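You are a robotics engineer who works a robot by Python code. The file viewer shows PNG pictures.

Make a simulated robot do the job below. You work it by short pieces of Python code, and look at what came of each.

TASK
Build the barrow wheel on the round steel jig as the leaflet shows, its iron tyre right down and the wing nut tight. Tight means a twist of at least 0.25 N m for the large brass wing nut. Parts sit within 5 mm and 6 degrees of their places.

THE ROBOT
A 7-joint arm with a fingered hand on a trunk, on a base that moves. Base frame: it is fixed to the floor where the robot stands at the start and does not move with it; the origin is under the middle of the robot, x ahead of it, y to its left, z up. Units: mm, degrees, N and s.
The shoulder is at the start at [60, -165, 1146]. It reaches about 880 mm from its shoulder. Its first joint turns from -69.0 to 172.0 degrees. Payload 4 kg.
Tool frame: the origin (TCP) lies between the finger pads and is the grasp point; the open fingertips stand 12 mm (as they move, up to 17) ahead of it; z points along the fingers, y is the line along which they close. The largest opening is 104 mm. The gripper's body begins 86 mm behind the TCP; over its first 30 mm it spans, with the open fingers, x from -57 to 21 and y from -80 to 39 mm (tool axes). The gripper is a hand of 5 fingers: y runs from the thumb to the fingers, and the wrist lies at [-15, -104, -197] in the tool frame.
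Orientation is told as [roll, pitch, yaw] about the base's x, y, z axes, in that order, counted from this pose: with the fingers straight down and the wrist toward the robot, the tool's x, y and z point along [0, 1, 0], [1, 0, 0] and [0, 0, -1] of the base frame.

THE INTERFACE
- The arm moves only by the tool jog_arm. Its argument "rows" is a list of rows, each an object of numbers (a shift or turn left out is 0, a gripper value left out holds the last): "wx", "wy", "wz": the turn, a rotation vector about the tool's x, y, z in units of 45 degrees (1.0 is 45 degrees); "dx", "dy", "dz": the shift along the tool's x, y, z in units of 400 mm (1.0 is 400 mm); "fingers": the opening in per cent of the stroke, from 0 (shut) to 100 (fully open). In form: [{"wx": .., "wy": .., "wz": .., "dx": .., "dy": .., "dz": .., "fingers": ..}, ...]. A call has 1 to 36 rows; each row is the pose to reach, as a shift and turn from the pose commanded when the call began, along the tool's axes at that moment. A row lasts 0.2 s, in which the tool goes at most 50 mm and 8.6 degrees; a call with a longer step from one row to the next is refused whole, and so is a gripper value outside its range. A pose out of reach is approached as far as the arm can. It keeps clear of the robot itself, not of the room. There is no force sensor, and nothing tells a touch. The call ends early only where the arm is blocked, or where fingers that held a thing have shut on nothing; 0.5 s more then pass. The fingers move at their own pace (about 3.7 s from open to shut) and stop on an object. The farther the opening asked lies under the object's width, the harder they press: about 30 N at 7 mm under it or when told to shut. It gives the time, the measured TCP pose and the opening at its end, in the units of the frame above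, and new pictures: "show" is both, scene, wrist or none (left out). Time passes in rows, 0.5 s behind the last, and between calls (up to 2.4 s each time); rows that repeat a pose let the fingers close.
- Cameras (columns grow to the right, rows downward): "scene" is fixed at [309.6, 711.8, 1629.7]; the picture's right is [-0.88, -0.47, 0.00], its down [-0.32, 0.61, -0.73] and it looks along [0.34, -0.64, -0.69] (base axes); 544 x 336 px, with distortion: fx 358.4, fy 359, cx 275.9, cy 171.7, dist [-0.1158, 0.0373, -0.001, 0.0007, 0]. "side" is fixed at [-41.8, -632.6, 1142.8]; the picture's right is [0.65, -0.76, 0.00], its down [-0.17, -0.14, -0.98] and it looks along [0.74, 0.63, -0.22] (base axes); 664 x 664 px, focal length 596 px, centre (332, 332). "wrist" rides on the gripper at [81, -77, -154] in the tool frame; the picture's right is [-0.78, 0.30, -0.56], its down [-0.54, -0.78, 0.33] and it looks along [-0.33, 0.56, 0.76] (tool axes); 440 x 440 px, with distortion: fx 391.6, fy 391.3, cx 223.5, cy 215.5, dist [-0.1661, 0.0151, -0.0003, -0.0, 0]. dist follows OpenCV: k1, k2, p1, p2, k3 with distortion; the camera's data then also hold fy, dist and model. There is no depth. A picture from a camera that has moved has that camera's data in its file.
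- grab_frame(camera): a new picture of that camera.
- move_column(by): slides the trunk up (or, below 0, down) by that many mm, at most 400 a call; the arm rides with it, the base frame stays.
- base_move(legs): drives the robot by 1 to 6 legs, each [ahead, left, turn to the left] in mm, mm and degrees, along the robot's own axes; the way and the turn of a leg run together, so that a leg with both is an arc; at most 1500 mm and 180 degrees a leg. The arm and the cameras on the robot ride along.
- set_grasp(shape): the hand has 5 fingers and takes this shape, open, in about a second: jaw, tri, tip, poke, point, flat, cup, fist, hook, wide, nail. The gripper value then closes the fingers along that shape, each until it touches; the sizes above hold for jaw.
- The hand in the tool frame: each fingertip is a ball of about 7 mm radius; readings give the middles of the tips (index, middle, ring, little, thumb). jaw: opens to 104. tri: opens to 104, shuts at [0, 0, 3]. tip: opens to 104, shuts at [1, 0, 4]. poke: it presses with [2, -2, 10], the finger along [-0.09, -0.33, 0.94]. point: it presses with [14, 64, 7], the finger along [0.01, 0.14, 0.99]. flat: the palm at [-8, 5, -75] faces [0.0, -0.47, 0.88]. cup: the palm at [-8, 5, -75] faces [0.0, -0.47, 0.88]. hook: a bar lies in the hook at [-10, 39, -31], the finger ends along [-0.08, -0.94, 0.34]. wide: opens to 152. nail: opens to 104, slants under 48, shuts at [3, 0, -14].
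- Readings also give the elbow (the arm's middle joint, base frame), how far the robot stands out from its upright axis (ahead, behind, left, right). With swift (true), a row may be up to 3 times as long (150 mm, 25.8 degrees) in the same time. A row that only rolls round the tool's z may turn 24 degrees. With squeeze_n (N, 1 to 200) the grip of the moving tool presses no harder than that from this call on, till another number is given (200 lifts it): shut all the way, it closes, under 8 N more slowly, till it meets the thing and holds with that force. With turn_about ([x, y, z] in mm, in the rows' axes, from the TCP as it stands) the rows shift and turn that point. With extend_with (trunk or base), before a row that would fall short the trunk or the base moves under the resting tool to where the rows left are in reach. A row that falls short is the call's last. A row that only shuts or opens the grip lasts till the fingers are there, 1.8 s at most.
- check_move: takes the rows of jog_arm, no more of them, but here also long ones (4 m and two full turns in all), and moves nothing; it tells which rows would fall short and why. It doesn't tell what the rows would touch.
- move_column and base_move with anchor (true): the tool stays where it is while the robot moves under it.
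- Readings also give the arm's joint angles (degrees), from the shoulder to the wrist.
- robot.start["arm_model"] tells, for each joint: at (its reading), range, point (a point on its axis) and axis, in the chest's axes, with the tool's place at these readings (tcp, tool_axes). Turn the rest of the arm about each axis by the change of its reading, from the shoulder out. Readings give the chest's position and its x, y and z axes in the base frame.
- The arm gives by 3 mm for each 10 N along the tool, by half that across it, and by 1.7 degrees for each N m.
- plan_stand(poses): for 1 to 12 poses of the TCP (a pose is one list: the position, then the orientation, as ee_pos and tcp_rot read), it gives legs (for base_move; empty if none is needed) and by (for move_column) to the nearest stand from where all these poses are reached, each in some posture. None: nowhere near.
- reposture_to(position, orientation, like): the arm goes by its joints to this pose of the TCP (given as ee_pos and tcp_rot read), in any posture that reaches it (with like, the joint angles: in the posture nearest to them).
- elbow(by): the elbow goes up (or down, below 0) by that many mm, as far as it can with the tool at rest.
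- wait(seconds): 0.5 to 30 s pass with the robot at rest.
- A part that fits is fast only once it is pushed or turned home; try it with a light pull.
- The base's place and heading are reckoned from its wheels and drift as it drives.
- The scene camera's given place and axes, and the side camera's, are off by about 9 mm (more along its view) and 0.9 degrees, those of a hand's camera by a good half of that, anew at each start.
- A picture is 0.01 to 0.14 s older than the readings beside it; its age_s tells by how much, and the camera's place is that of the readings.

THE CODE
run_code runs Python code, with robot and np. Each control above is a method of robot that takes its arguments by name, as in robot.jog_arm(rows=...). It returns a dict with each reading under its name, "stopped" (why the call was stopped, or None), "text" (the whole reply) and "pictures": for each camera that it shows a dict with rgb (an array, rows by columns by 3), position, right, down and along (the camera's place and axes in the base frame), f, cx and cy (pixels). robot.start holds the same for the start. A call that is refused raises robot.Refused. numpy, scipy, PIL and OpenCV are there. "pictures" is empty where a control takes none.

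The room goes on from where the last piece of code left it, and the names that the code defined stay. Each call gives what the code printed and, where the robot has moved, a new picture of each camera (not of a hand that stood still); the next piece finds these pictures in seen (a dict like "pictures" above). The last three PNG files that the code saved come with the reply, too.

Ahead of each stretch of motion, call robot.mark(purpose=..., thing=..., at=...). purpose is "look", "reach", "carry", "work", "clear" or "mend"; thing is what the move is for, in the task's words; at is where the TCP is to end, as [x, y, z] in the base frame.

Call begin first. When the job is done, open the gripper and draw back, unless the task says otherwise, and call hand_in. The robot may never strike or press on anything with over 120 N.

Request:
begin()

```text
The code runs in /workdir/runs/start0.
time: 0.0
ee_pos: [373.7, -364.5, 1094.0]
tcp_rot: [0.1, 0.0, -0.1]
gripper_width: 103.9
shape: jaw
fingertips: [[6.4, 57.5, 3.0], [-10.7, 59.0, 3.9], [-27.7, 59.2, -0.2], [-43.5, 57.1, -19.0], [-0.2, -59.0, 2.0]]
joint angles: [38.6, 125.3, -27.7, 127.0, 108.5, -50.8, 20.9]
elbow: [-46.6, -447.4, 1305.3]
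trunk travel left (down, up): [-641.0, 269.0]
robot x, y, heading: [-1.4, 0.9, 0.2]
stands out: [449.0, 240.0, 240.0, 528.0]
chest position: [0.2, -3.4, 1146.7]
chest axes: [[1.0, 0.0, -0.0005], [0.0, 1.0, 0.0036], [0.0005, -0.0036, 1.0]]
at 0 s; pictures: scene, wrist, side
```

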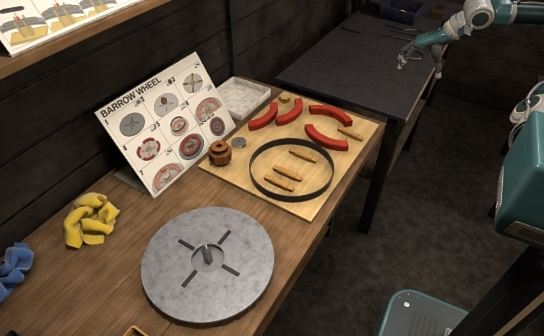

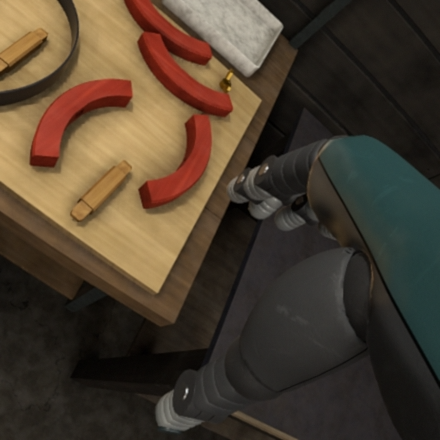

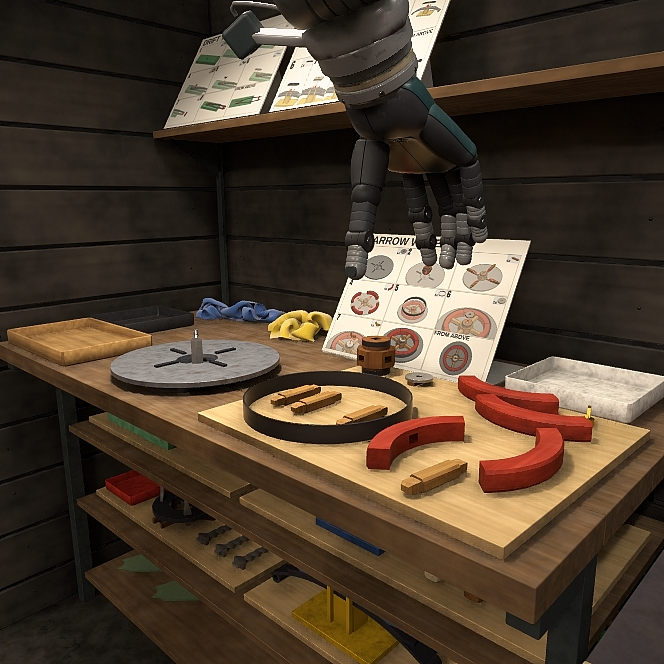

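```python
import cv2, json
from PIL import Image
s=robot.start
print({k:v for k,v in s.items() if k not in('pictures','text')})
for k,p in s['pictures'].items():
    print(k,{a:(b if a!='rgb' else b.shape) for a,b in p.items()})
def crop(p,x0,y0,x1,y1,sc,name,interp=cv2.INTER_CUBIC):
    im=p['rgb'] if isinstance(p,dict) else p
    c=cv2.resize(im[y0:y1,x0:x1],None,fx=sc,fy=sc,interpolation=interp)
    Image.fromarray(np.clip(c,0,255).astype(np.uint8)).save(name)
crop(s['pictures']['side'],310,220,540,400,5,'a.png')
crop(s['pictures']['scene'],85,40,245,205,6,'b.png')
```

```text
{'stopped': None, 'time': 0.0, 'ee_pos': [373.7, -364.5, 1094.0], 'tcp_rot': [0.1, 0.0, -0.1], 'gripper_width': 103.9, 'shape': 'jaw', 'fingertips': [[6.4, 57.5, 3.0], [-10.7, 59.0, 3.9], [-27.7, 59.2, -0.2], [-43.5, 57.1, -19.0], [-0.2, -59.0, 2.0]], 'joint angles': [38.6, 125.3, -27.7, 127.0, 108.5, -50.8, 20.9], 'elbow': [-46.6, -447.4, 1305.3], 'trunk travel left (down, up)': [-641.0, 269.0], 'robot x, y, heading': [-1.4, 0.9, 0.2], 'stands out': [449.0, 240.0, 240.0, 528.0], 'chest position': [0.2, -3.4, 1146.7], 'chest axes': [[1.0, 0.0, -0.0005], [0.0, 1.0, 0.0036], [0.0005, -0.0036, 1.0]], 'arm_model': {'at': [38.57, 125.34, -27.74, 127.04, 108.49, -50.85, 20.89], 'range': [[-66.0, 170.0], [-23.0, 147.0], [-147.0, 147.0], [2.0, 144.0], [-164.0, 164.0], [-115.0, 115.0], [-172.0, 172.0]], 'point': [[59.5, -90.9, 0.3], [59.5, -160.9, 0.5], [22.7, -243.9, 46.9], [-44.7, -443.0, 160.4], [58.9, -431.0, 163.6], [267.5, -370.9, 148.5], [300.6, -371.1, 104.6]], 'axis': [[0.0, -1.0, 0.0036], [-0.7816, -0.0023, -0.6238], [-0.3609, -0.8141, 0.455], [-0.0866, 0.5151, 0.8528], [0.9586, 0.2762, -0.0694], [0.2848, -0.9329, 0.2204], [0.6022, -0.0048, -0.7983]], 'slides': [False, False, False, False, False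, False, False], 'tcp': [372.1, -357.1, -48.8], 'tool_axes': [[-0.0001, 1.0, -0.0062], [1.0, 0.0001, 0.0005], [0.0005, -0.0062, -1.0]]}}
scene {'position': array([ 309.6,  711.8, 1629.7]), 'right': array([-0.8844, -0.4668,  0.    ]), 'down': array([-0.3211,  0.6085, -0.7257]), 'along': array([ 0.3387, -0.6418, -0.688 ]), 'f': 358.4, 'cx': 275.9, 'cy': 171.7, 'fy': 359.0, 'dist': array([-0.1158,  0.0373, -0.001 ,  0.0007,  0.    ]), 'model': 'radial', 'age_s': 0.026, 'rgb': (336, 544, 3)}
wrist {'position': array([ 295.1, -283. , 1248.6]), 'right': array([ 0.2972, -0.7769,  0.5551]), 'down': array([-0.7764, -0.5351, -0.3331]), 'along': array([ 0.5558, -0.3319, -0.7623]), 'f': 391.6, 'cx': 223.5, 'cy': 215.5, 'fy': 391.3, 'dist': array([-0.1661,  0.0151, -0.0003, -0.    ,  0.    ]), 'model': 'radial', 'age_s': 0.033, 'rgb': (440, 440, 3)}
side {'position': array([ -41.8, -632.6, 1142.8]), 'right': array([ 0.6462, -0.7631,  0.    ]), 'down': array([-0.1687, -0.1429, -0.9753]), 'along': array([ 0.7443,  0.6302, -0.2211]), 'f': 595.9, 'cx': 332.0, 'cy': 332.0, 'age_s': 0.019, 'rgb': (664, 664, 3)}
at 0 s; pictures: a.png, b.png
```

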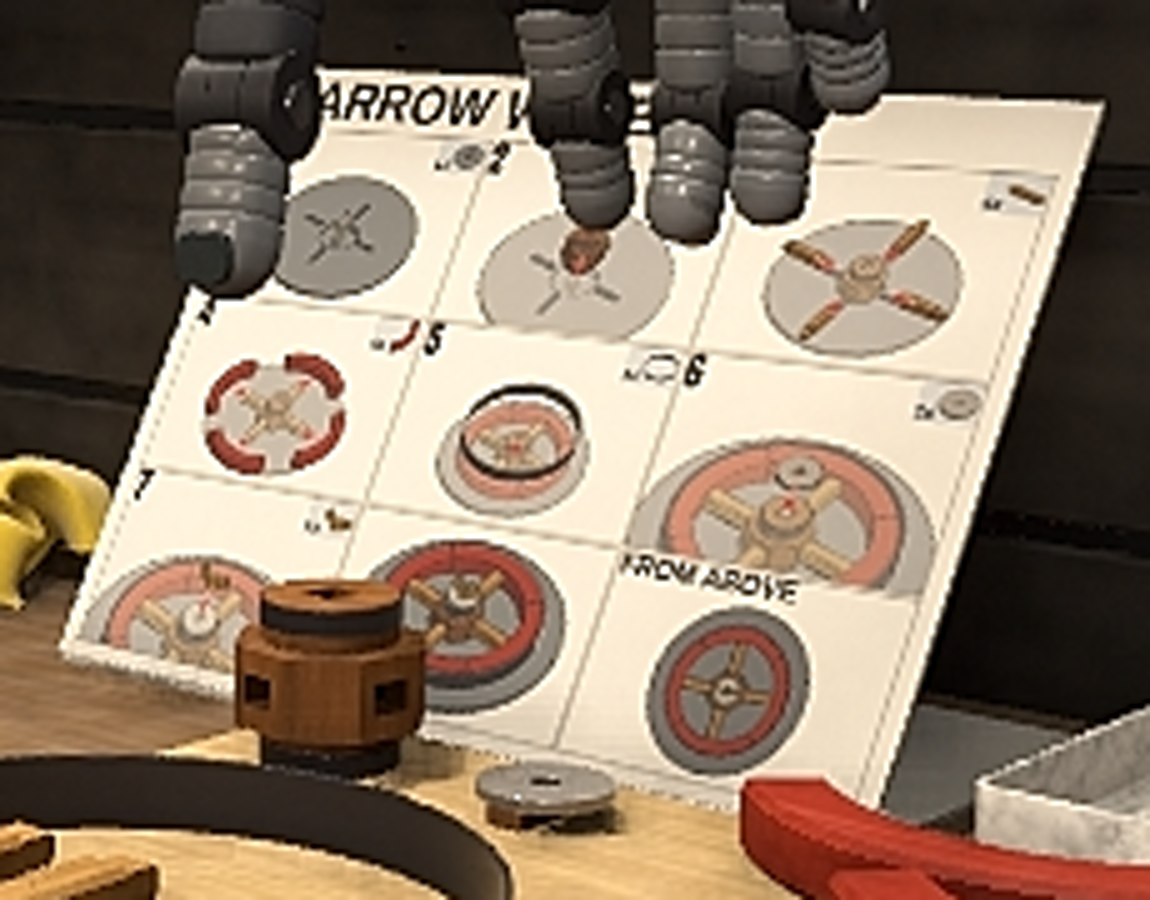

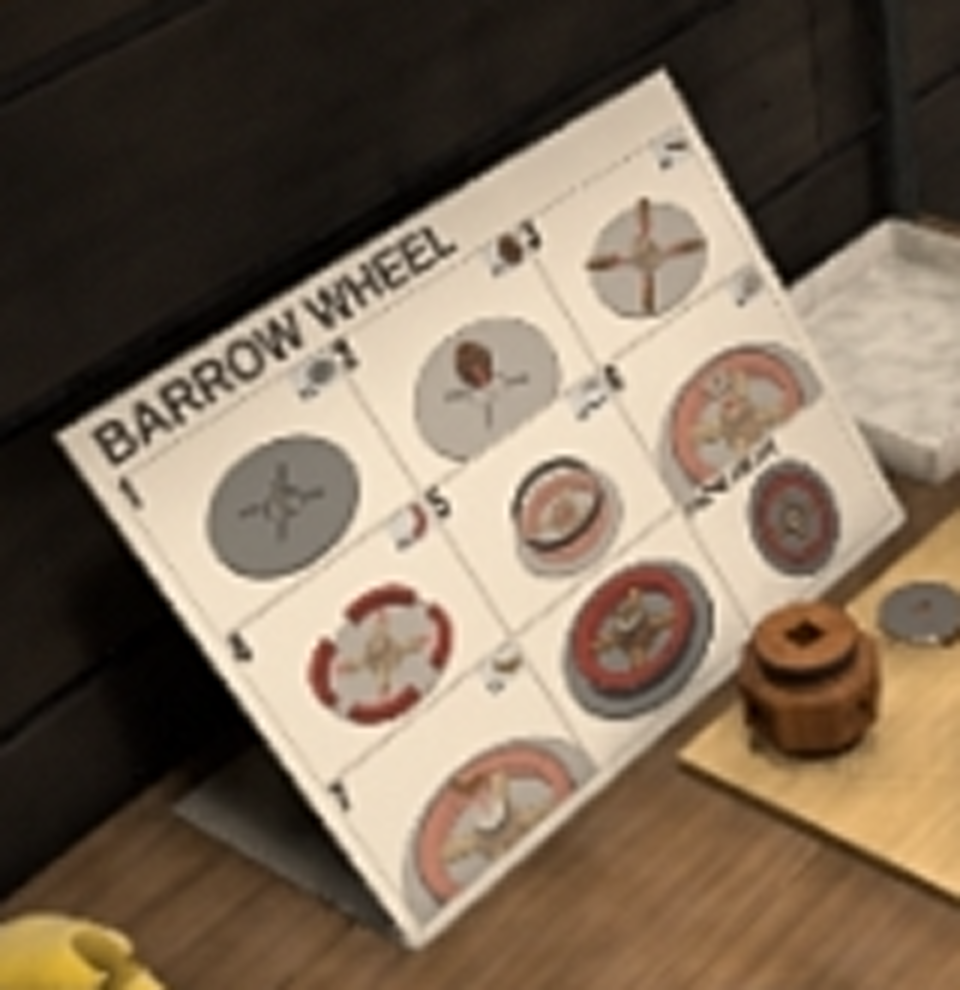

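```python
def grab(cam,n=6):
    ps=[robot.grab_frame(camera=cam)['pictures'][cam] for i in range(n)]
    p=dict(ps[-1]); p['rgb']=np.mean([q['rgb'].astype(np.float32) for q in ps],0)
    return p
r=robot.grab_frame(camera='side'); print(r['text'])
S0=grab('side');C0=grab('scene');W0=grab('wrist')
crop(S0,95,310,295,410,6,'a.png')
crop(S0,335,320,635,520,4,'b.png')
crop(C0,190,75,390,225,6,'c.png')
print(robot.grab_frame(camera='side')['text'])
```

```text
taken
taken
at 0 s; pictures: a.png, b.png, c.png
```

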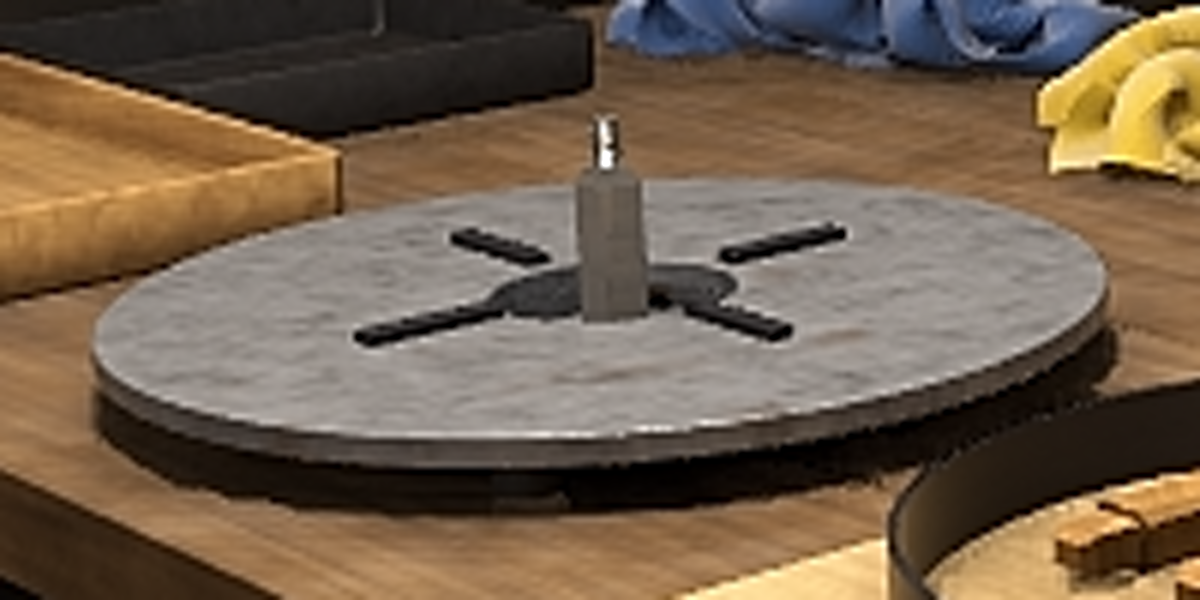

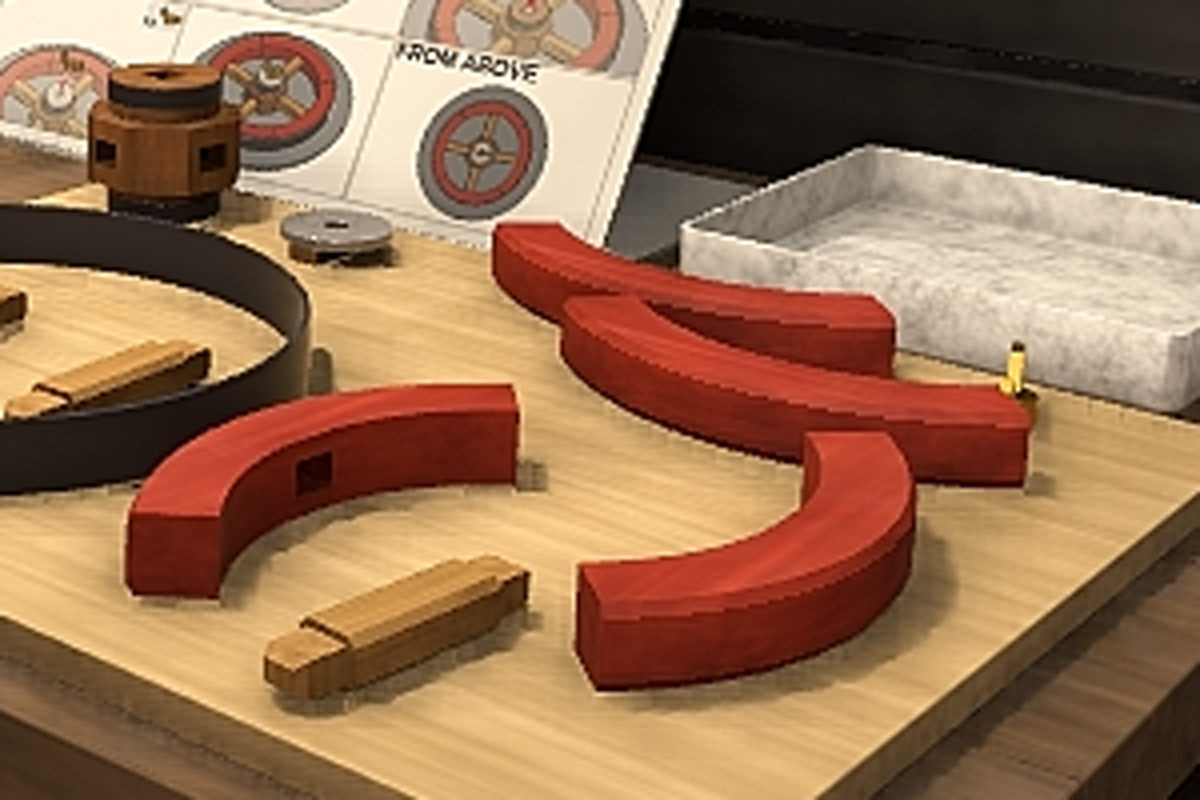

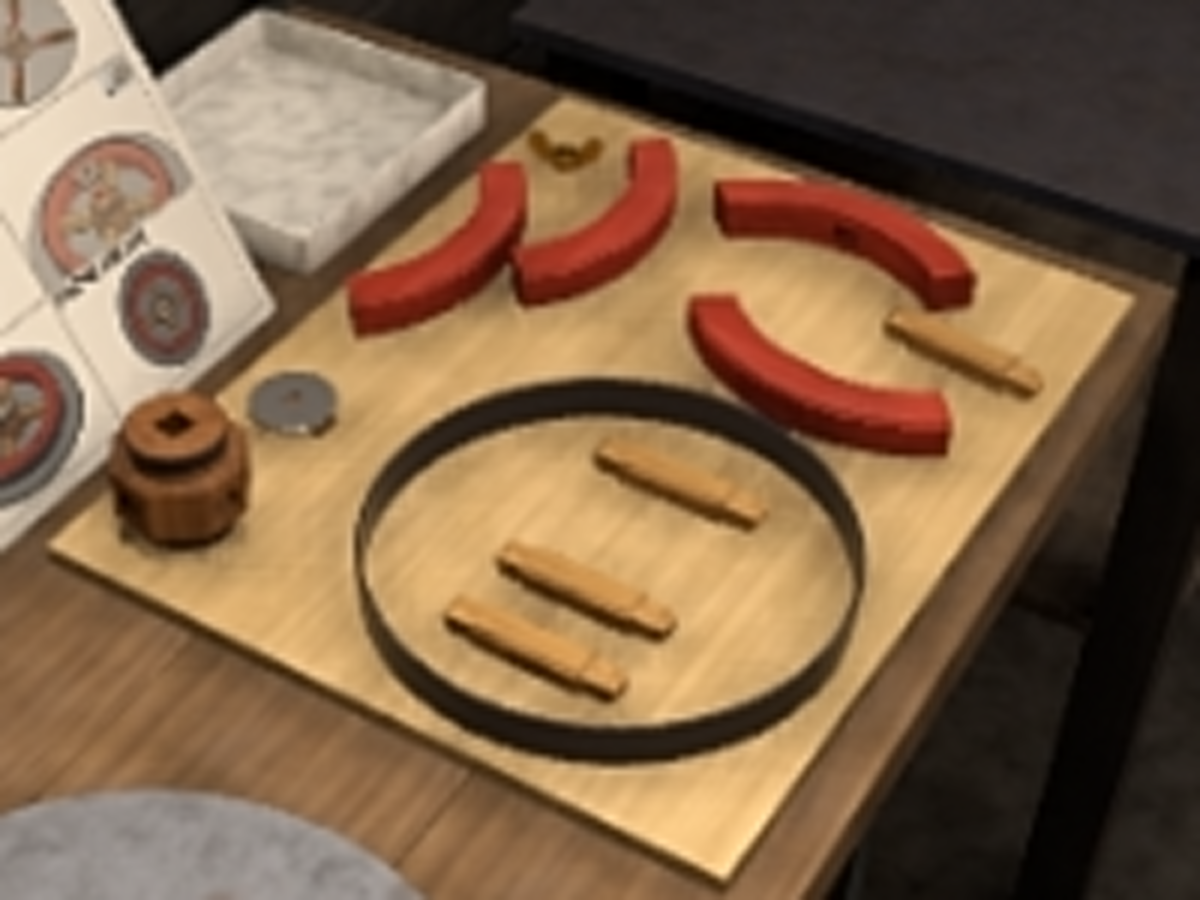

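```python
crop(C0,130,195,290,335,7,'a.png')
crop(W0,0,0,300,300,4,'b.png')
crop(S0,235,330,445,450,6,'c.png')
a=robot.grab_frame(camera='side')['pictures']['side']['rgb'].astype(float);print(np.abs(a-S0['rgb']).mean())
```

```text
0.6513965277869135
at 0 s; pictures: a.png, b.png, c.png
```

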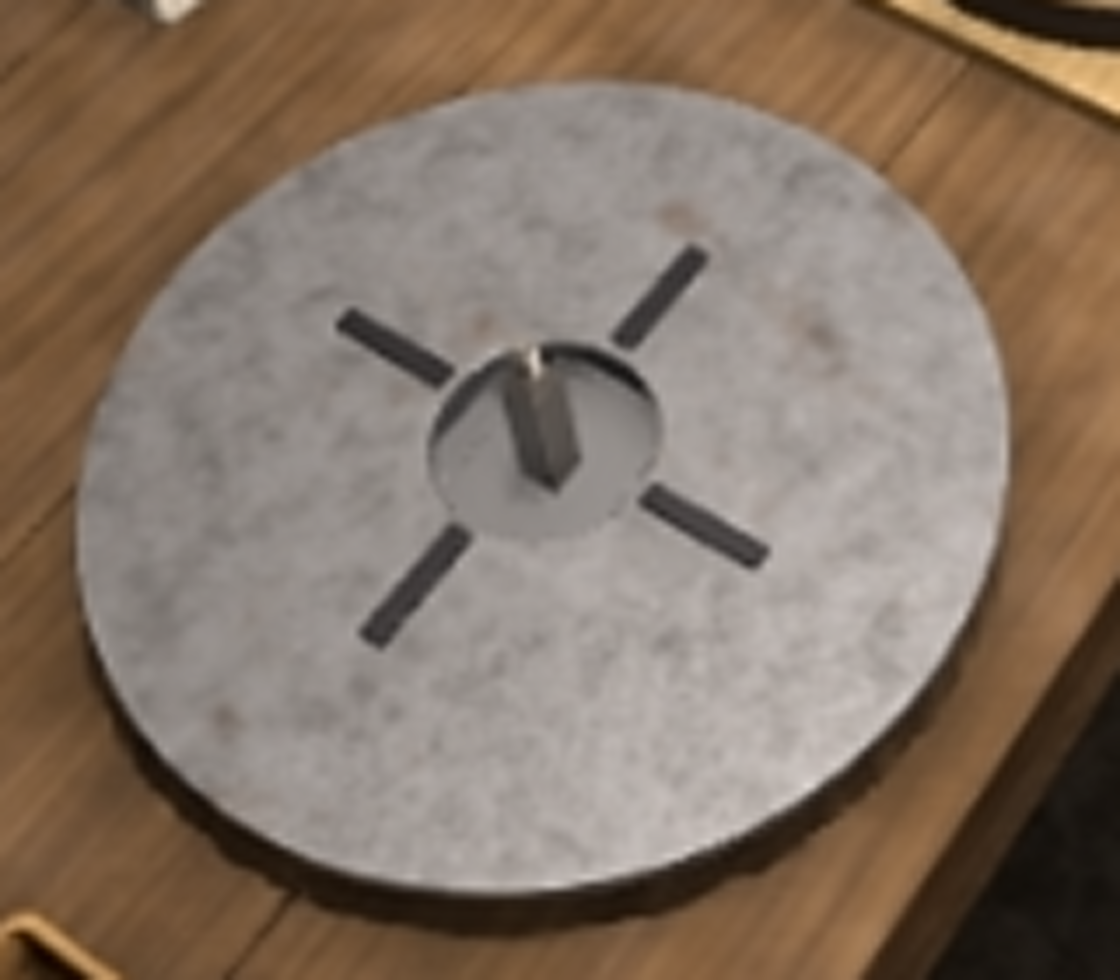

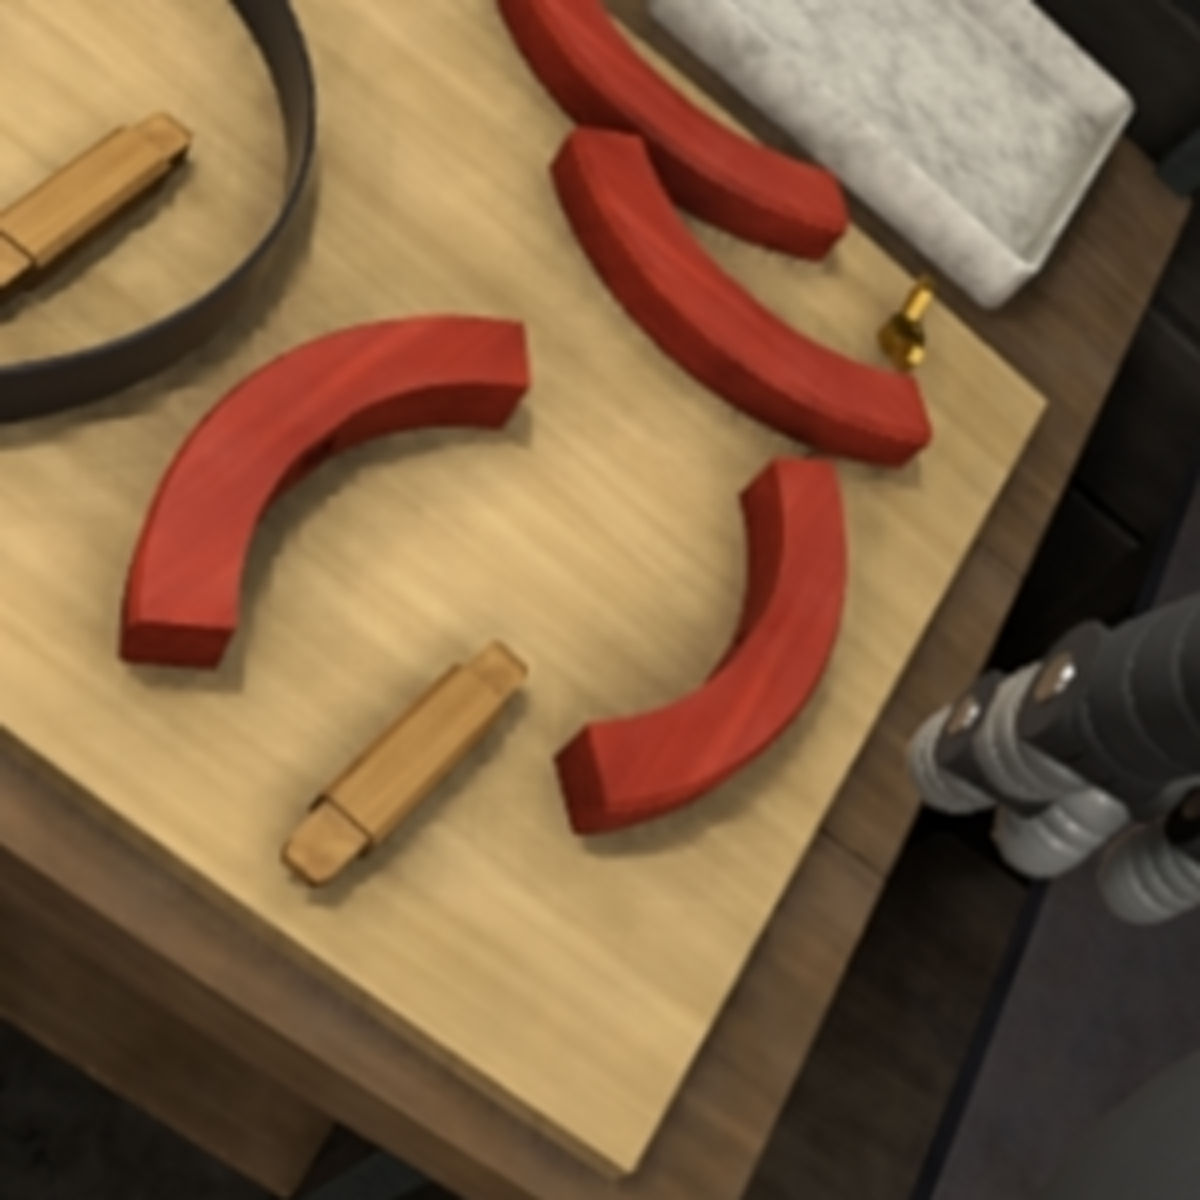

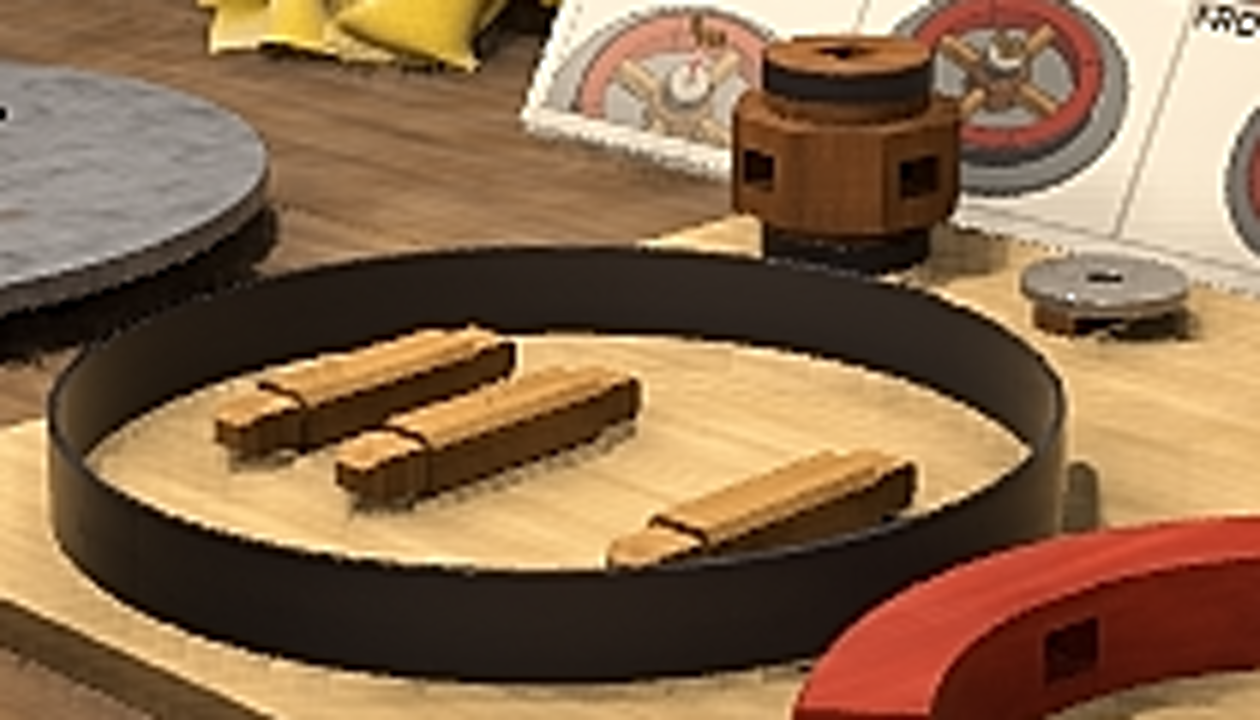

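```python
from scipy.spatial.transform import Rotation as Rot
from scipy.optimize import least_squares
np.set_printoptions(precision=2,suppress=True,linewidth=160)
R0=np.array([[0,1,0],[1,0,0],[0,0,-1.]]).T
def Rtool(rpy): return Rot.from_euler('xyz',rpy,degrees=True).as_matrix()@R0
def rpy_of(R): return Rot.from_matrix(R@R0.T).as_euler('xyz',degrees=True)
def ortho(M):
    u,_,v=np.linalg.svd(M); return u@v
CAL={'side':np.zeros(6),'scene':np.zeros(6),'wrist':np.zeros(6)}
def kind(p): return {664:'side',336:'scene',440:'wrist'}[p['rgb'].shape[0]]
def campose(p,cal=None):
    c=(cal or CAL)[kind(p)]
    R=ortho(np.array([p['right'],p['down'],p['along']]).T)
    t=np.array(p['position'])+R@c[:3]
    R=R@Rot.from_rotvec(np.radians(c[3:6])).as_matrix()
    if 'adj' in p:
        a=p['adj']; t=t+a[:3]; R=Rot.from_rotvec(np.radians(a[3:6])).as_matrix()@R
    return R,t
def KD(p): return np.array([[p['f'],0,p['cx']],[0,p.get('fy',p['f']),p['cy']],[0,0,1.]]),np.array(p.get('dist',np.zeros(5)),float)
def proj(p,X,cal=None):
    R,t=campose(p,cal); X=np.asarray(X,float); Y=(X.reshape(-1,3)-t)@R
    K,D=KD(p); x=Y[:,0]/Y[:,2]; y=Y[:,1]/Y[:,2]; r2=x*x+y*y
    k=1+D[0]*r2+D[1]*r2*r2
    xd=x*k+2*D[2]*x*y+D[3]*(r2+2*x*x); yd=y*k+D[2]*(r2+2*y*y)+2*D[3]*x*y
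    return np.stack([K[0,0]*xd+K[0,2],K[1,1]*yd+K[1,2]],-1).reshape(X.shape[:-1]+(2,))
def ray(p,uv,cal=None):
    R,t=campose(p,cal);K,D=KD(p)
    n=cv2.undistortPointsIter(np.array(uv,float).reshape(1,1,2),K,D,None,None,(3,50,1e-9)).ravel()
    d=R@np.array([n[0],n[1],1]); return t,d/np.linalg.norm(d)
def onz(p,uv,z):
    t,d=ray(p,uv); return t+d*(z-t[2])/d[2]
def tri(obs):
    A=np.zeros((3,3));b=np.zeros(3)
    for p,uv in obs:
        t,d=ray(p,uv);M=np.eye(3)-np.outer(d,d);A+=M;b+=M@t
    X=np.linalg.solve(A,b)
    r=least_squares(lambda X:np.concatenate([proj(p,X)-uv for p,uv in obs]),X)
    return r.x,r.fun
cp=lambda x0,y0,sc:(lambda x,y:np.array([x0+x/sc,y0+y/sc]))
sb=cp(335,320,4);wb=cp(0,0,4);cb=cp(190,75,6);sj=cp(95,310,6);cj=cp(130,195,7);sc_=cp(235,330,6)
P={
'bFR':[(S0,(503.5,548)),(C0,cb(1135,297)),(W0,wb(633,1172))],
'bBR':[(S0,(650,431)),(C0,cb(566,97)),(W0,wb(1047,402))],
'bFL':[(S0,(198,413)),(C0,cb(724,880))],
'A_n_ti':[(S0,sb(220,517)),(C0,cb(942,393)),(W0,wb(236,627))],
'A_n_bi':[(S0,sb(218,597)),(W0,wb(217,667))],
'A_n_bo':[(S0,sb(127,595)),(C0,cb(947,454)),(W0,wb(120,659))],
'A_f_ti':[(S0,sb(518,412)),(C0,cb(734,294)),(W0,wb(529,385))],
'A_f_to':[(S0,sb(513,385)),(C0,cb(693,298)),(W0,wb(523,323))],
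'A_f_bi':[(S0,sb(516,481)),(W0,wb(503,427))],
'B_n_ti':[(S0,sb(578,564)),(C0,cb(932,279)),(W0,wb(589,726))],
'B_n_bo':[(S0,sb(597,690)),(W0,wb(576,833))],
'B_f_ti':[(S0,sb(805,433)),(C0,cb(718,204)),(W0,wb(777,459))],
'studtop':[(S0,sj(606,117)),(C0,cj(531,350))],
'railXm':[(S0,sj(362,337)),(C0,cj(762,558))],
'railXp':[(S0,sj(838,228)),(C0,cj(342,317))],
'railYm':[(S0,sj(782,329)),(C0,cj(698,249))],
'railYp':[(S0,sj(460,232)),(C0,cj(371,641))],
'hubtop':[(S0,sc_(846,51)),(C0,cb(172,424))],
'washer':[(S0,sc_(1105,277)),(C0,cb(293,397))],
}
for k,o in P.items(): print(k,*tri(o))
Rt=Rtool(s['tcp_rot']);tips=np.array(s['fingertips'])@Rt.T+s['ee_pos']
for p in(S0,C0,W0):print(proj(p,tips))
```

```text
bFR [ 459.1  -427.57  814.27] [ 1.89 -1.76  2.27  7.62 -0.62  0.4 ]
bBR [ 880.82 -461.14  813.63] [ 1.65 -2.24  1.59  8.23 -0.02 -0.33]
bFL [506.19 103.06 812.09] [ 3.22 -2.17  3.83  6.03]
A_n_ti [ 528.97 -245.46  841.7 ] [ 1.47 -2.15  2.16  7.65  0.49  0.31]
A_n_bi [ 530.32 -243.79  811.49] [ 0.95 -0.28 -0.91  0.19]
A_n_bo [ 513.75 -222.06  814.75] [ 1.81 -2.69  2.18  8.7   0.51  0.73]
A_f_ti [ 670.46 -272.6   841.14] [ 1.72 -2.31  2.27  8.3   0.45 -0.05]
A_f_to [ 692.35 -258.7   841.26] [ 1.5  -2.25  2.03  7.94  0.62 -0.02]
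A_f_bi [ 671.3  -271.75  812.43] [ 0.94 -0.48 -1.04  0.22]
B_n_ti [ 567.97 -346.61  842.26] [ 2.02 -1.94  2.88  7.75 -0.28 -0.18]
B_n_bo [ 548.29 -363.07  813.65] [ 1.24 -0.62 -1.52  0.35]
B_f_ti [ 713.3  -357.54  841.76] [ 2.36 -1.95  3.42  8.05 -0.48 -0.97]
studtop [692.63 343.95 884.18] [ 3.71 -2.98  2.64  5.19]
railXm [595.95 348.55 825.82] [ 4.18 -2.73  3.52  5.51]
railXp [792.49 341.1  827.9 ] [ 4.14 -3.56  2.86  6.13]
railYm [687.31 248.54 827.98] [ 3.93 -3.17  3.23  6.36]
railYp [700.68 442.2  826.44] [ 4.27 -3.06  2.98  5.19]
hubtop [873.23  22.87 883.04] [ 3.13 -3.76  2.13  7.82]
washer [865.45 -80.48 828.12] [ 2.76 -3.3   2.16  7.88]
[[438.92 255.9 ]
 [456.68 258.04]
 [474.59 254.58]
 [491.84 233.44]
 [366.57 266.59]]
[[401.14  75.88]
 [401.83  73.74]
 [403.24  70.35]
 [406.31  63.13]
 [439.12  84.16]]
[[243.72 192.57]
 [265.7  207.57]
 [291.33 220.53]
 [332.62 227.5 ]
 [181.41 406.94]]
at 0 s; pictures: none, as the robot has not moved
```

```python
def view(p,box,sc,name,pts=(),lines=(),gain=1.0,gamma=1.0,ret=False):
    x0,y0,x1,y1=[int(v) for v in box]
    H,W=p['rgb'].shape[:2]; x0=max(0,x0);y0=max(0,y0);x1=min(W,x1);y1=min(H,y1)
    c=cv2.resize(p['rgb'][y0:y1,x0:x1].astype(np.float32),None,fx=sc,fy=sc,interpolation=cv2.INTER_CUBIC)
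    c=np.ascontiguousarray(np.clip(255*(np.clip(c,0,255)/255)**gamma*gain,0,255).astype(np.uint8))
    cols=[(0,255,0),(0,255,255),(255,0,255),(255,255,0),(80,120,255)]
    T=lambda X:((proj(p,np.asarray(X,float))-[x0,y0])*sc-0.5)
    for i,X in enumerate(pts):
        u=T(X); cv2.drawMarker(c,(int(round(u[0])),int(round(u[1]))),(0,255,0),cv2.MARKER_CROSS,9,1)
    for i,L in enumerate(lines):
        col=cols[0]
        if isinstance(L,tuple): L,ci=L; col=cols[ci]
        u=T(L); cv2.polylines(c,[np.round(u*16).astype(np.int32)],False,col,1,cv2.LINE_AA,4)
    if ret: return c
    Image.fromarray(c).save(name)
view(S0,(330,190,510,300),6,'a.png',tips,gamma=.7)
view(C0,(380,30,470,100),12,'b.png',tips,gamma=.7)
view(W0,(130,140,400,440),4,'c.png',tips,gamma=.7)
```

```text
at 0 s; pictures: a.png, b.png, c.png
```

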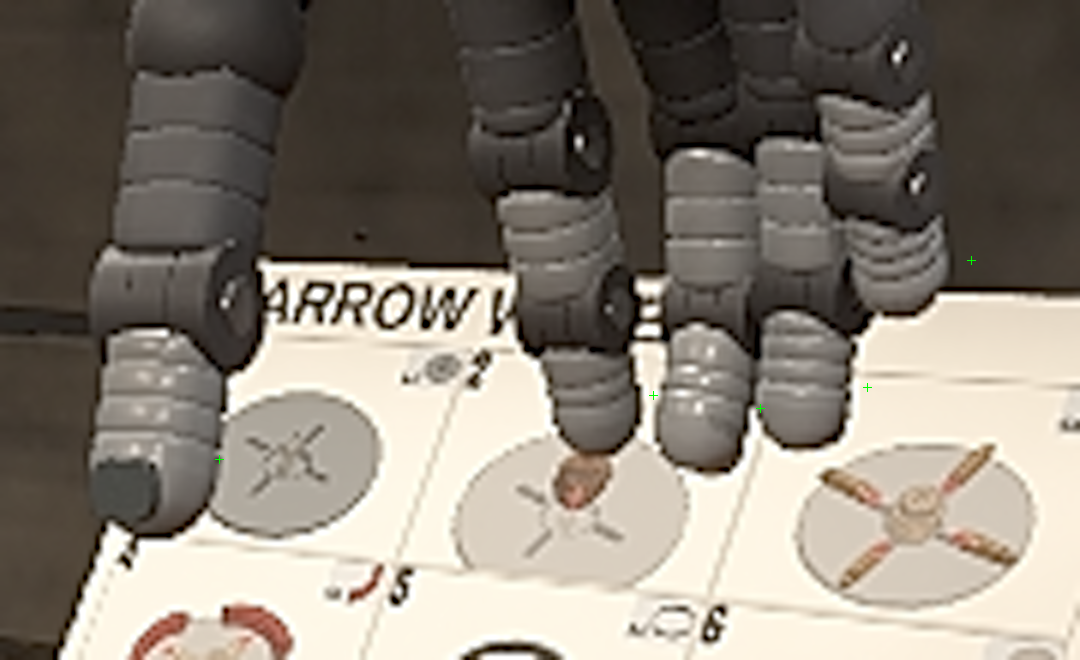

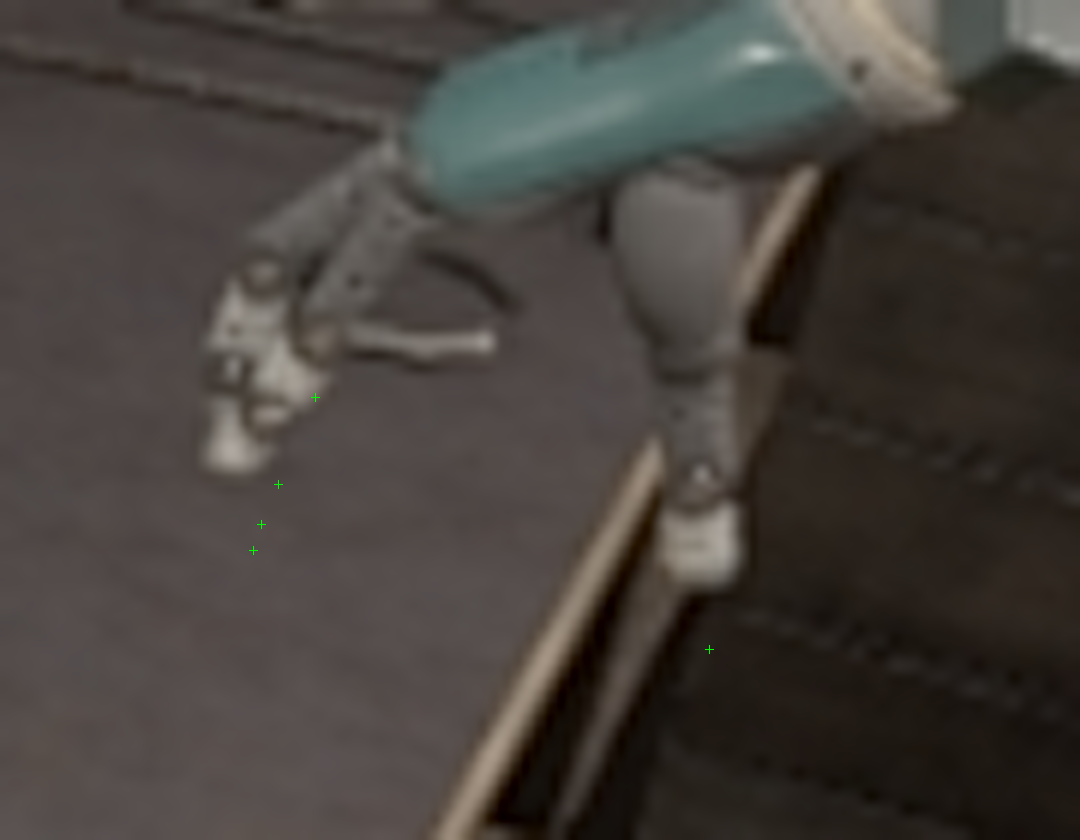

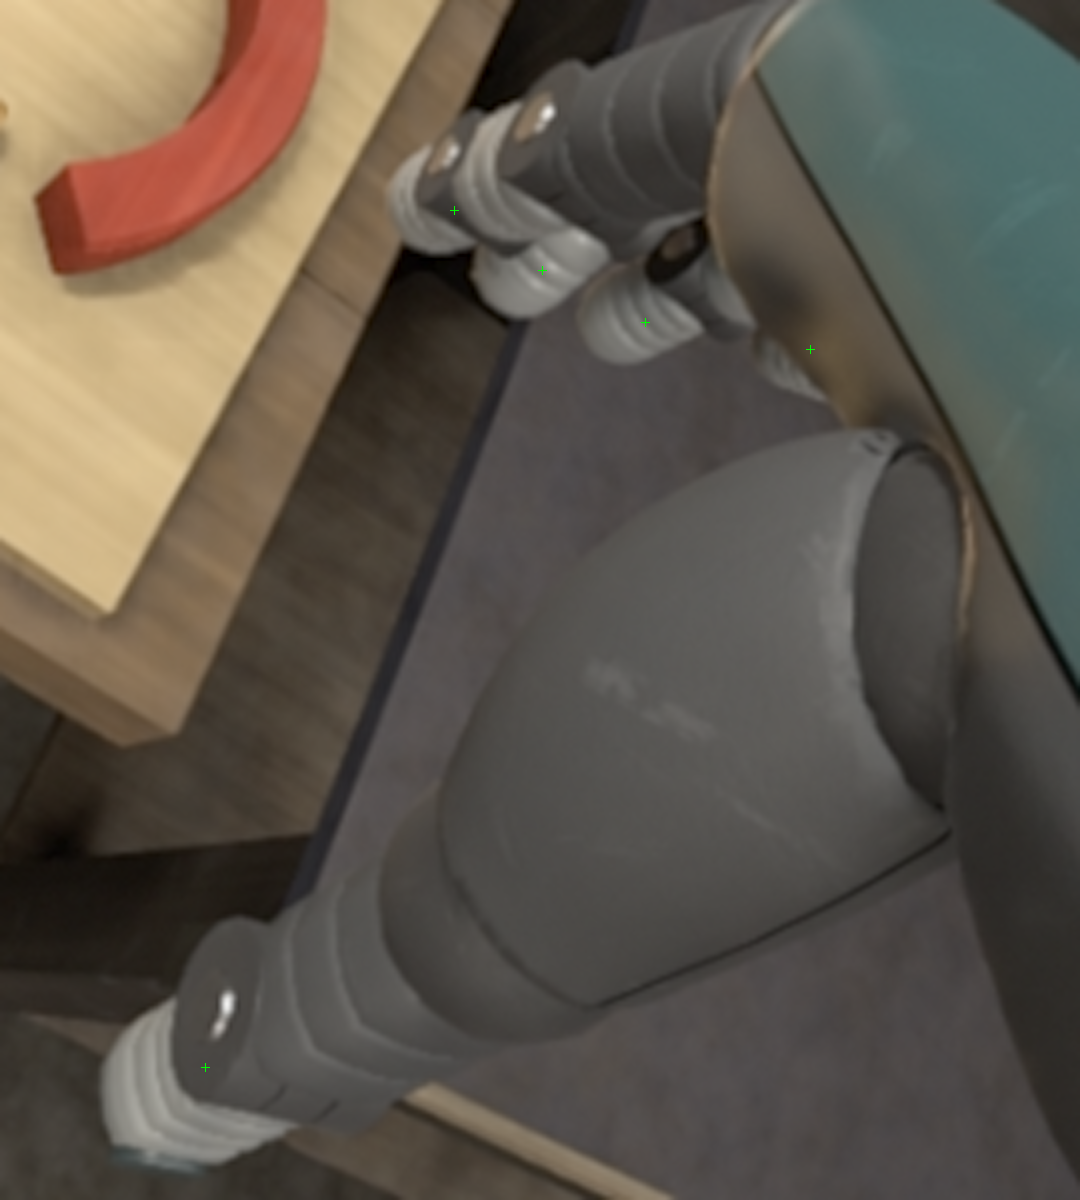

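```python
sa=cp(330,190,6);ca=cp(380,30,12);wa=cp(130,140,4)
FIX=[(S0,sa(596,412),tips[0],1),(S0,sa(701,428),tips[1],1),(S0,sa(802,405),tips[2],1),(S0,sa(897,273),tips[3],1.5),(S0,sa(155,478),tips[4],1.5),
(C0,ca(235,445),tips[0],1),(C0,ca(700,552),tips[4],1),
(W0,wa(432,212),tips[0],2),(W0,wa(518,277),tips[1],2),(W0,wa(622,322),tips[2],2),(W0,wa(172,1090),tips[4],4)]
PL={'board':['bFR','bBR','bFL','A_n_bi','A_n_bo','A_f_bi','B_n_bo'],'ftop':['A_n_ti','A_f_ti','A_f_to','B_n_ti','B_f_ti'],'rail':['railXm','railXp','railYm','railYp']}
def bundle(verbose=True):
    names=list(P);X0=np.array([tri(P[k])[0] for k in names])
    def un(v): return {'side':v[:6],'scene':v[6:12],'wrist':v[12:18]},dict(zip(names,v[18:].reshape(-1,3)))
    def res(v):
        cal,X=un(v);r=[]
        for k in names:
            for p,uv in P[k]: r.append((proj(p,X[k],cal)-uv)/0.5)
        for p,uv,Y,sg in FIX: r.append((proj(p,Y,cal)-uv)/sg)
        for g in PL.values():
            z=np.array([X[k][2] for k in g]); r.append((z-z.mean())/0.3)
        sg=np.array([5,5,8,.55,.55,.55])
        r+= [cal['side']/sg,cal['scene']/sg,cal['wrist']/(sg*.55)]
        return np.concatenate(r)
    v0=np.concatenate([CAL['side'],CAL['scene'],CAL['wrist'],X0.ravel()])
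    r=least_squares(res,v0,loss='soft_l1',f_scale=2)
    cal,X=un(r.x); CAL.update(cal)
    sd=np.sqrt(np.diag(np.linalg.inv(r.jac.T@r.jac)))
    print(CAL,r.cost,sd[:18])
    if verbose:
        for i,k in enumerate(names): print(k,X[k],sd[18+3*i:21+3*i],np.concatenate([proj(p,X[k])-uv for p,uv in P[k]]))
        print(np.array([proj(p,Y)-uv for p,uv,Y,sg in FIX]).T)
    return X
X=bundle()
def topview(p,z,xr,yr,sc,name=None,grid=50,gamma=1,lines=()):
    # image up=+x, left=+y
    xs=xr[1]-(np.arange(int((xr[1]-xr[0])*sc))+.5)/sc; ys=yr[1]-(np.arange(int((yr[1]-yr[0])*sc))+.5)/sc
    Yg,Xg=np.meshgrid(ys,xs);u=proj(p,np.stack([Xg,Yg,np.full_like(Xg,z)],-1))-0.5
    c=cv2.remap(p['rgb'].astype(np.float32),u[...,0].astype(np.float32),u[...,1].astype(np.float32),cv2.INTER_CUBIC)
    c=np.ascontiguousarray((255*(np.clip(c,0,255)/255)**gamma).astype(np.uint8))
    if grid:
      for x in np.arange(np.ceil(xr[0]/grid)*grid,xr[1],grid):
        for y in np.arange(np.ceil(yr[0]/grid)*grid,yr[1],grid):
            cv2.drawMarker(c,(int((yr[1]-y)*sc),int((xr[1]-x)*sc)),(0,255,0),cv2.MARKER_CROSS,5,1)
            cv2.putText(c,'%d'%y,(int((yr[1]-y)*sc)-10,12),0,.4,(0,255,255))
        cv2.putText(c,'%d'%x,(2,int((xr[1]-x)*sc)+4),0,.4,(0,255,255))
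    for L in lines:
        L=np.asarray(L);u=np.stack([(yr[1]-L[:,1])*sc-.5,(xr[1]-L[:,0])*sc-.5],-1)
        cv2.polylines(c,[np.round(u*16).astype(np.int32)],False,(0,255,0),1,cv2.LINE_AA,4)
    if name: Image.fromarray(c).save(name)
    return c
topview(C0,X['bFR'][2]+15,(400,1000),(-520,600),1.3,'a.png');
```

```text
{'side': array([ 7.52,  1.36, -8.76,  0.36, -0.06,  0.31]), 'scene': array([ 0.4 ,  2.93,  5.5 , -1.06,  0.29, -0.01]), 'wrist': array([ 3.28, -1.05,  1.87, -0.14,  0.02,  0.13])} 22.989375550457805 [2.12 1.39 3.32 0.14 0.22 0.12 4.27 4.05 6.72 0.18 0.21 0.22 1.01 1.08 1.68 0.22 0.18 0.2 ]
bFR [ 462.81 -432.37  811.68] [1.52 1.07 2.01] [-0.04 -0.49  0.09 -0.33  0.07  0.29]
bBR [ 883.86 -467.14  811.79] [4.13 2.14 2.04] [-0.13 -0.39 -0.28 -0.06  0.12  0.43]
bFL [509.19 109.1  811.75] [2.41 3.08 2.03] [-0.09 -0.37  0.14 -0.26]
A_n_ti [ 533.12 -248.04  839.59] [1.72 1.28 1.87] [-0.33  0.07 -0.41 -0.24  0.2   0.09]
A_n_bi [ 533.99 -247.66  811.9 ] [1.83 1.33 2.03] [-0.02  0.27  0.01 -0.12]
A_n_bo [ 518.16 -223.98  811.9 ] [1.77 1.41 2.02] [ 0.16 -0.23 -0.59  1.07 -0.04  0.33]
A_f_ti [ 674.34 -276.15  839.55] [2.5  1.5  1.88] [-0.21 -0.2  -0.08  0.15  0.25  0.12]
A_f_to [ 696.29 -262.16  839.57] [2.67 1.6  1.88] [-0.42  0.   -0.36 -0.19  0.32  0.17]
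A_f_bi [ 676.31 -276.09  811.95] [2.68 1.55 2.04] [ 0.09  0.63 -0.08 -0.26]
B_n_ti [ 572.52 -350.55  839.61] [1.87 1.12 1.86] [ 0.12  0.22  0.42 -0.22 -0.16 -0.25]
B_n_bo [ 553.37 -367.75  811.97] [1.87 1.14 2.02] [ 0.27  0.38 -0.36 -0.2 ]
B_f_ti [ 717.41 -362.16  839.61] [2.85 1.52 1.88] [ 0.43  0.23  1.16 -0.12 -0.45 -0.55]
studtop [691.05 348.87 884.85] [3.45 4.32 2.61] [-0.46  0.36 -0.31 -0.7 ]
railXm [595.28 355.61 827.54] [3.19 4.23 2.65] [ 0.04 -0.36  0.14  0.04]
railXp [790.67 345.35 827.61] [3.96 4.44 2.67] [ 0.17 -0.01  0.08  0.25]
railYm [687.47 253.4  827.61] [3.26 3.85 2.64] [ 0.15 -0.02  0.09  0.25]
railYp [698.17 448.23 827.61] [3.81 4.81 2.68] [-0.    0.11 -0.03  0.  ]
hubtop [873.31  21.64 881.51] [3.7  3.16 2.3 ] [ 0.1  -0.13  0.07  0.27]
washer [866.55 -82.39 826.35] [3.72 2.77 2.44] [ 0.08 -0.1   0.06  0.23]
[[-0.18 -0.38  0.14  0.77  0.48  0.57 -0.01 -0.15  0.76  0.72  0.53]
 [ 0.22 -0.45 -0.12  1.04  0.04  0.64  0.16  0.28 -0.95  0.8  -2.25]]
at 0 s; pictures: a.png
```

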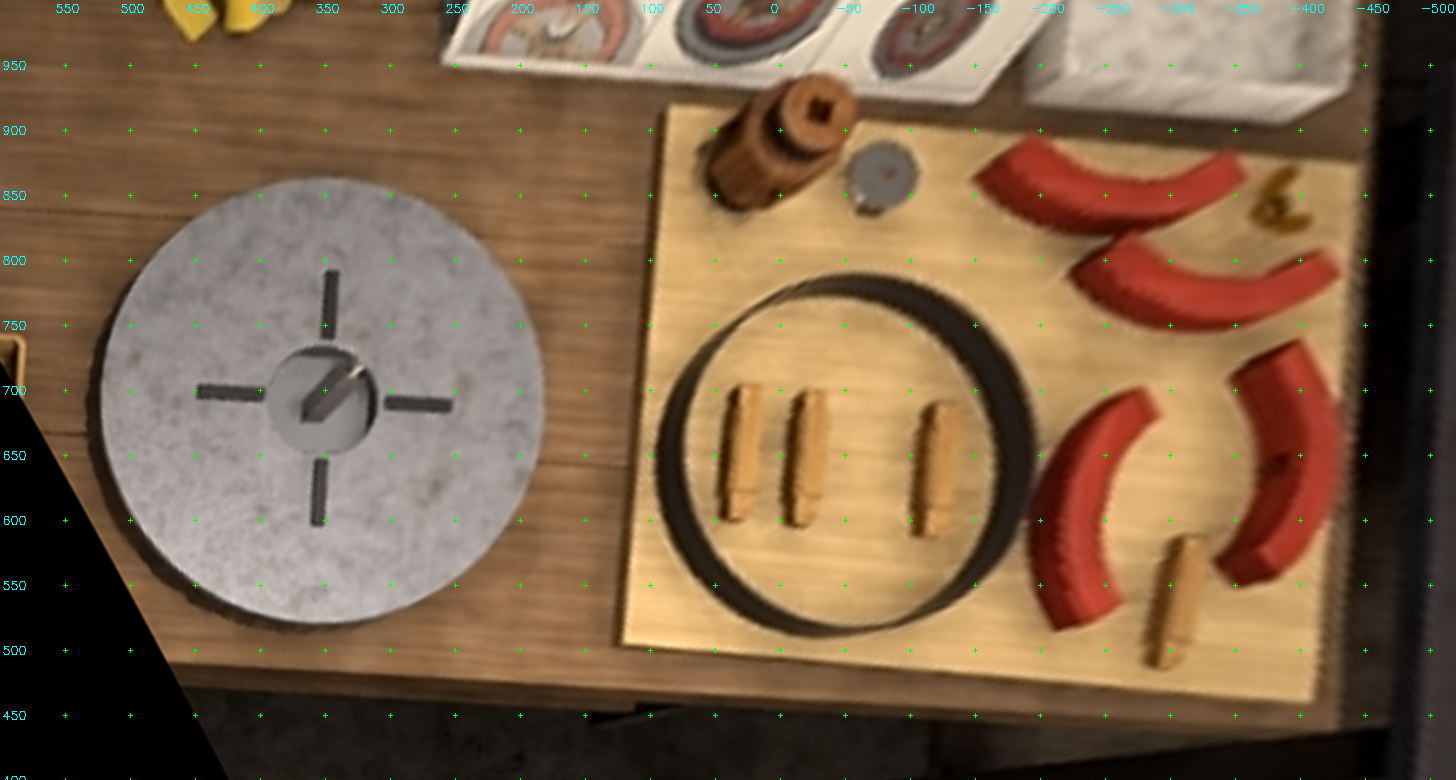

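```python
view(S0,(350,328,440,395),14,'a.png',gamma=.7)
view(C0,(203,132,253,172),24,'b.png',gamma=.8)
view(S0,(150,322,245,400),12,'c.png',gamma=.7)
```

```text
at 0 s; pictures: a.png, b.png, c.png
```

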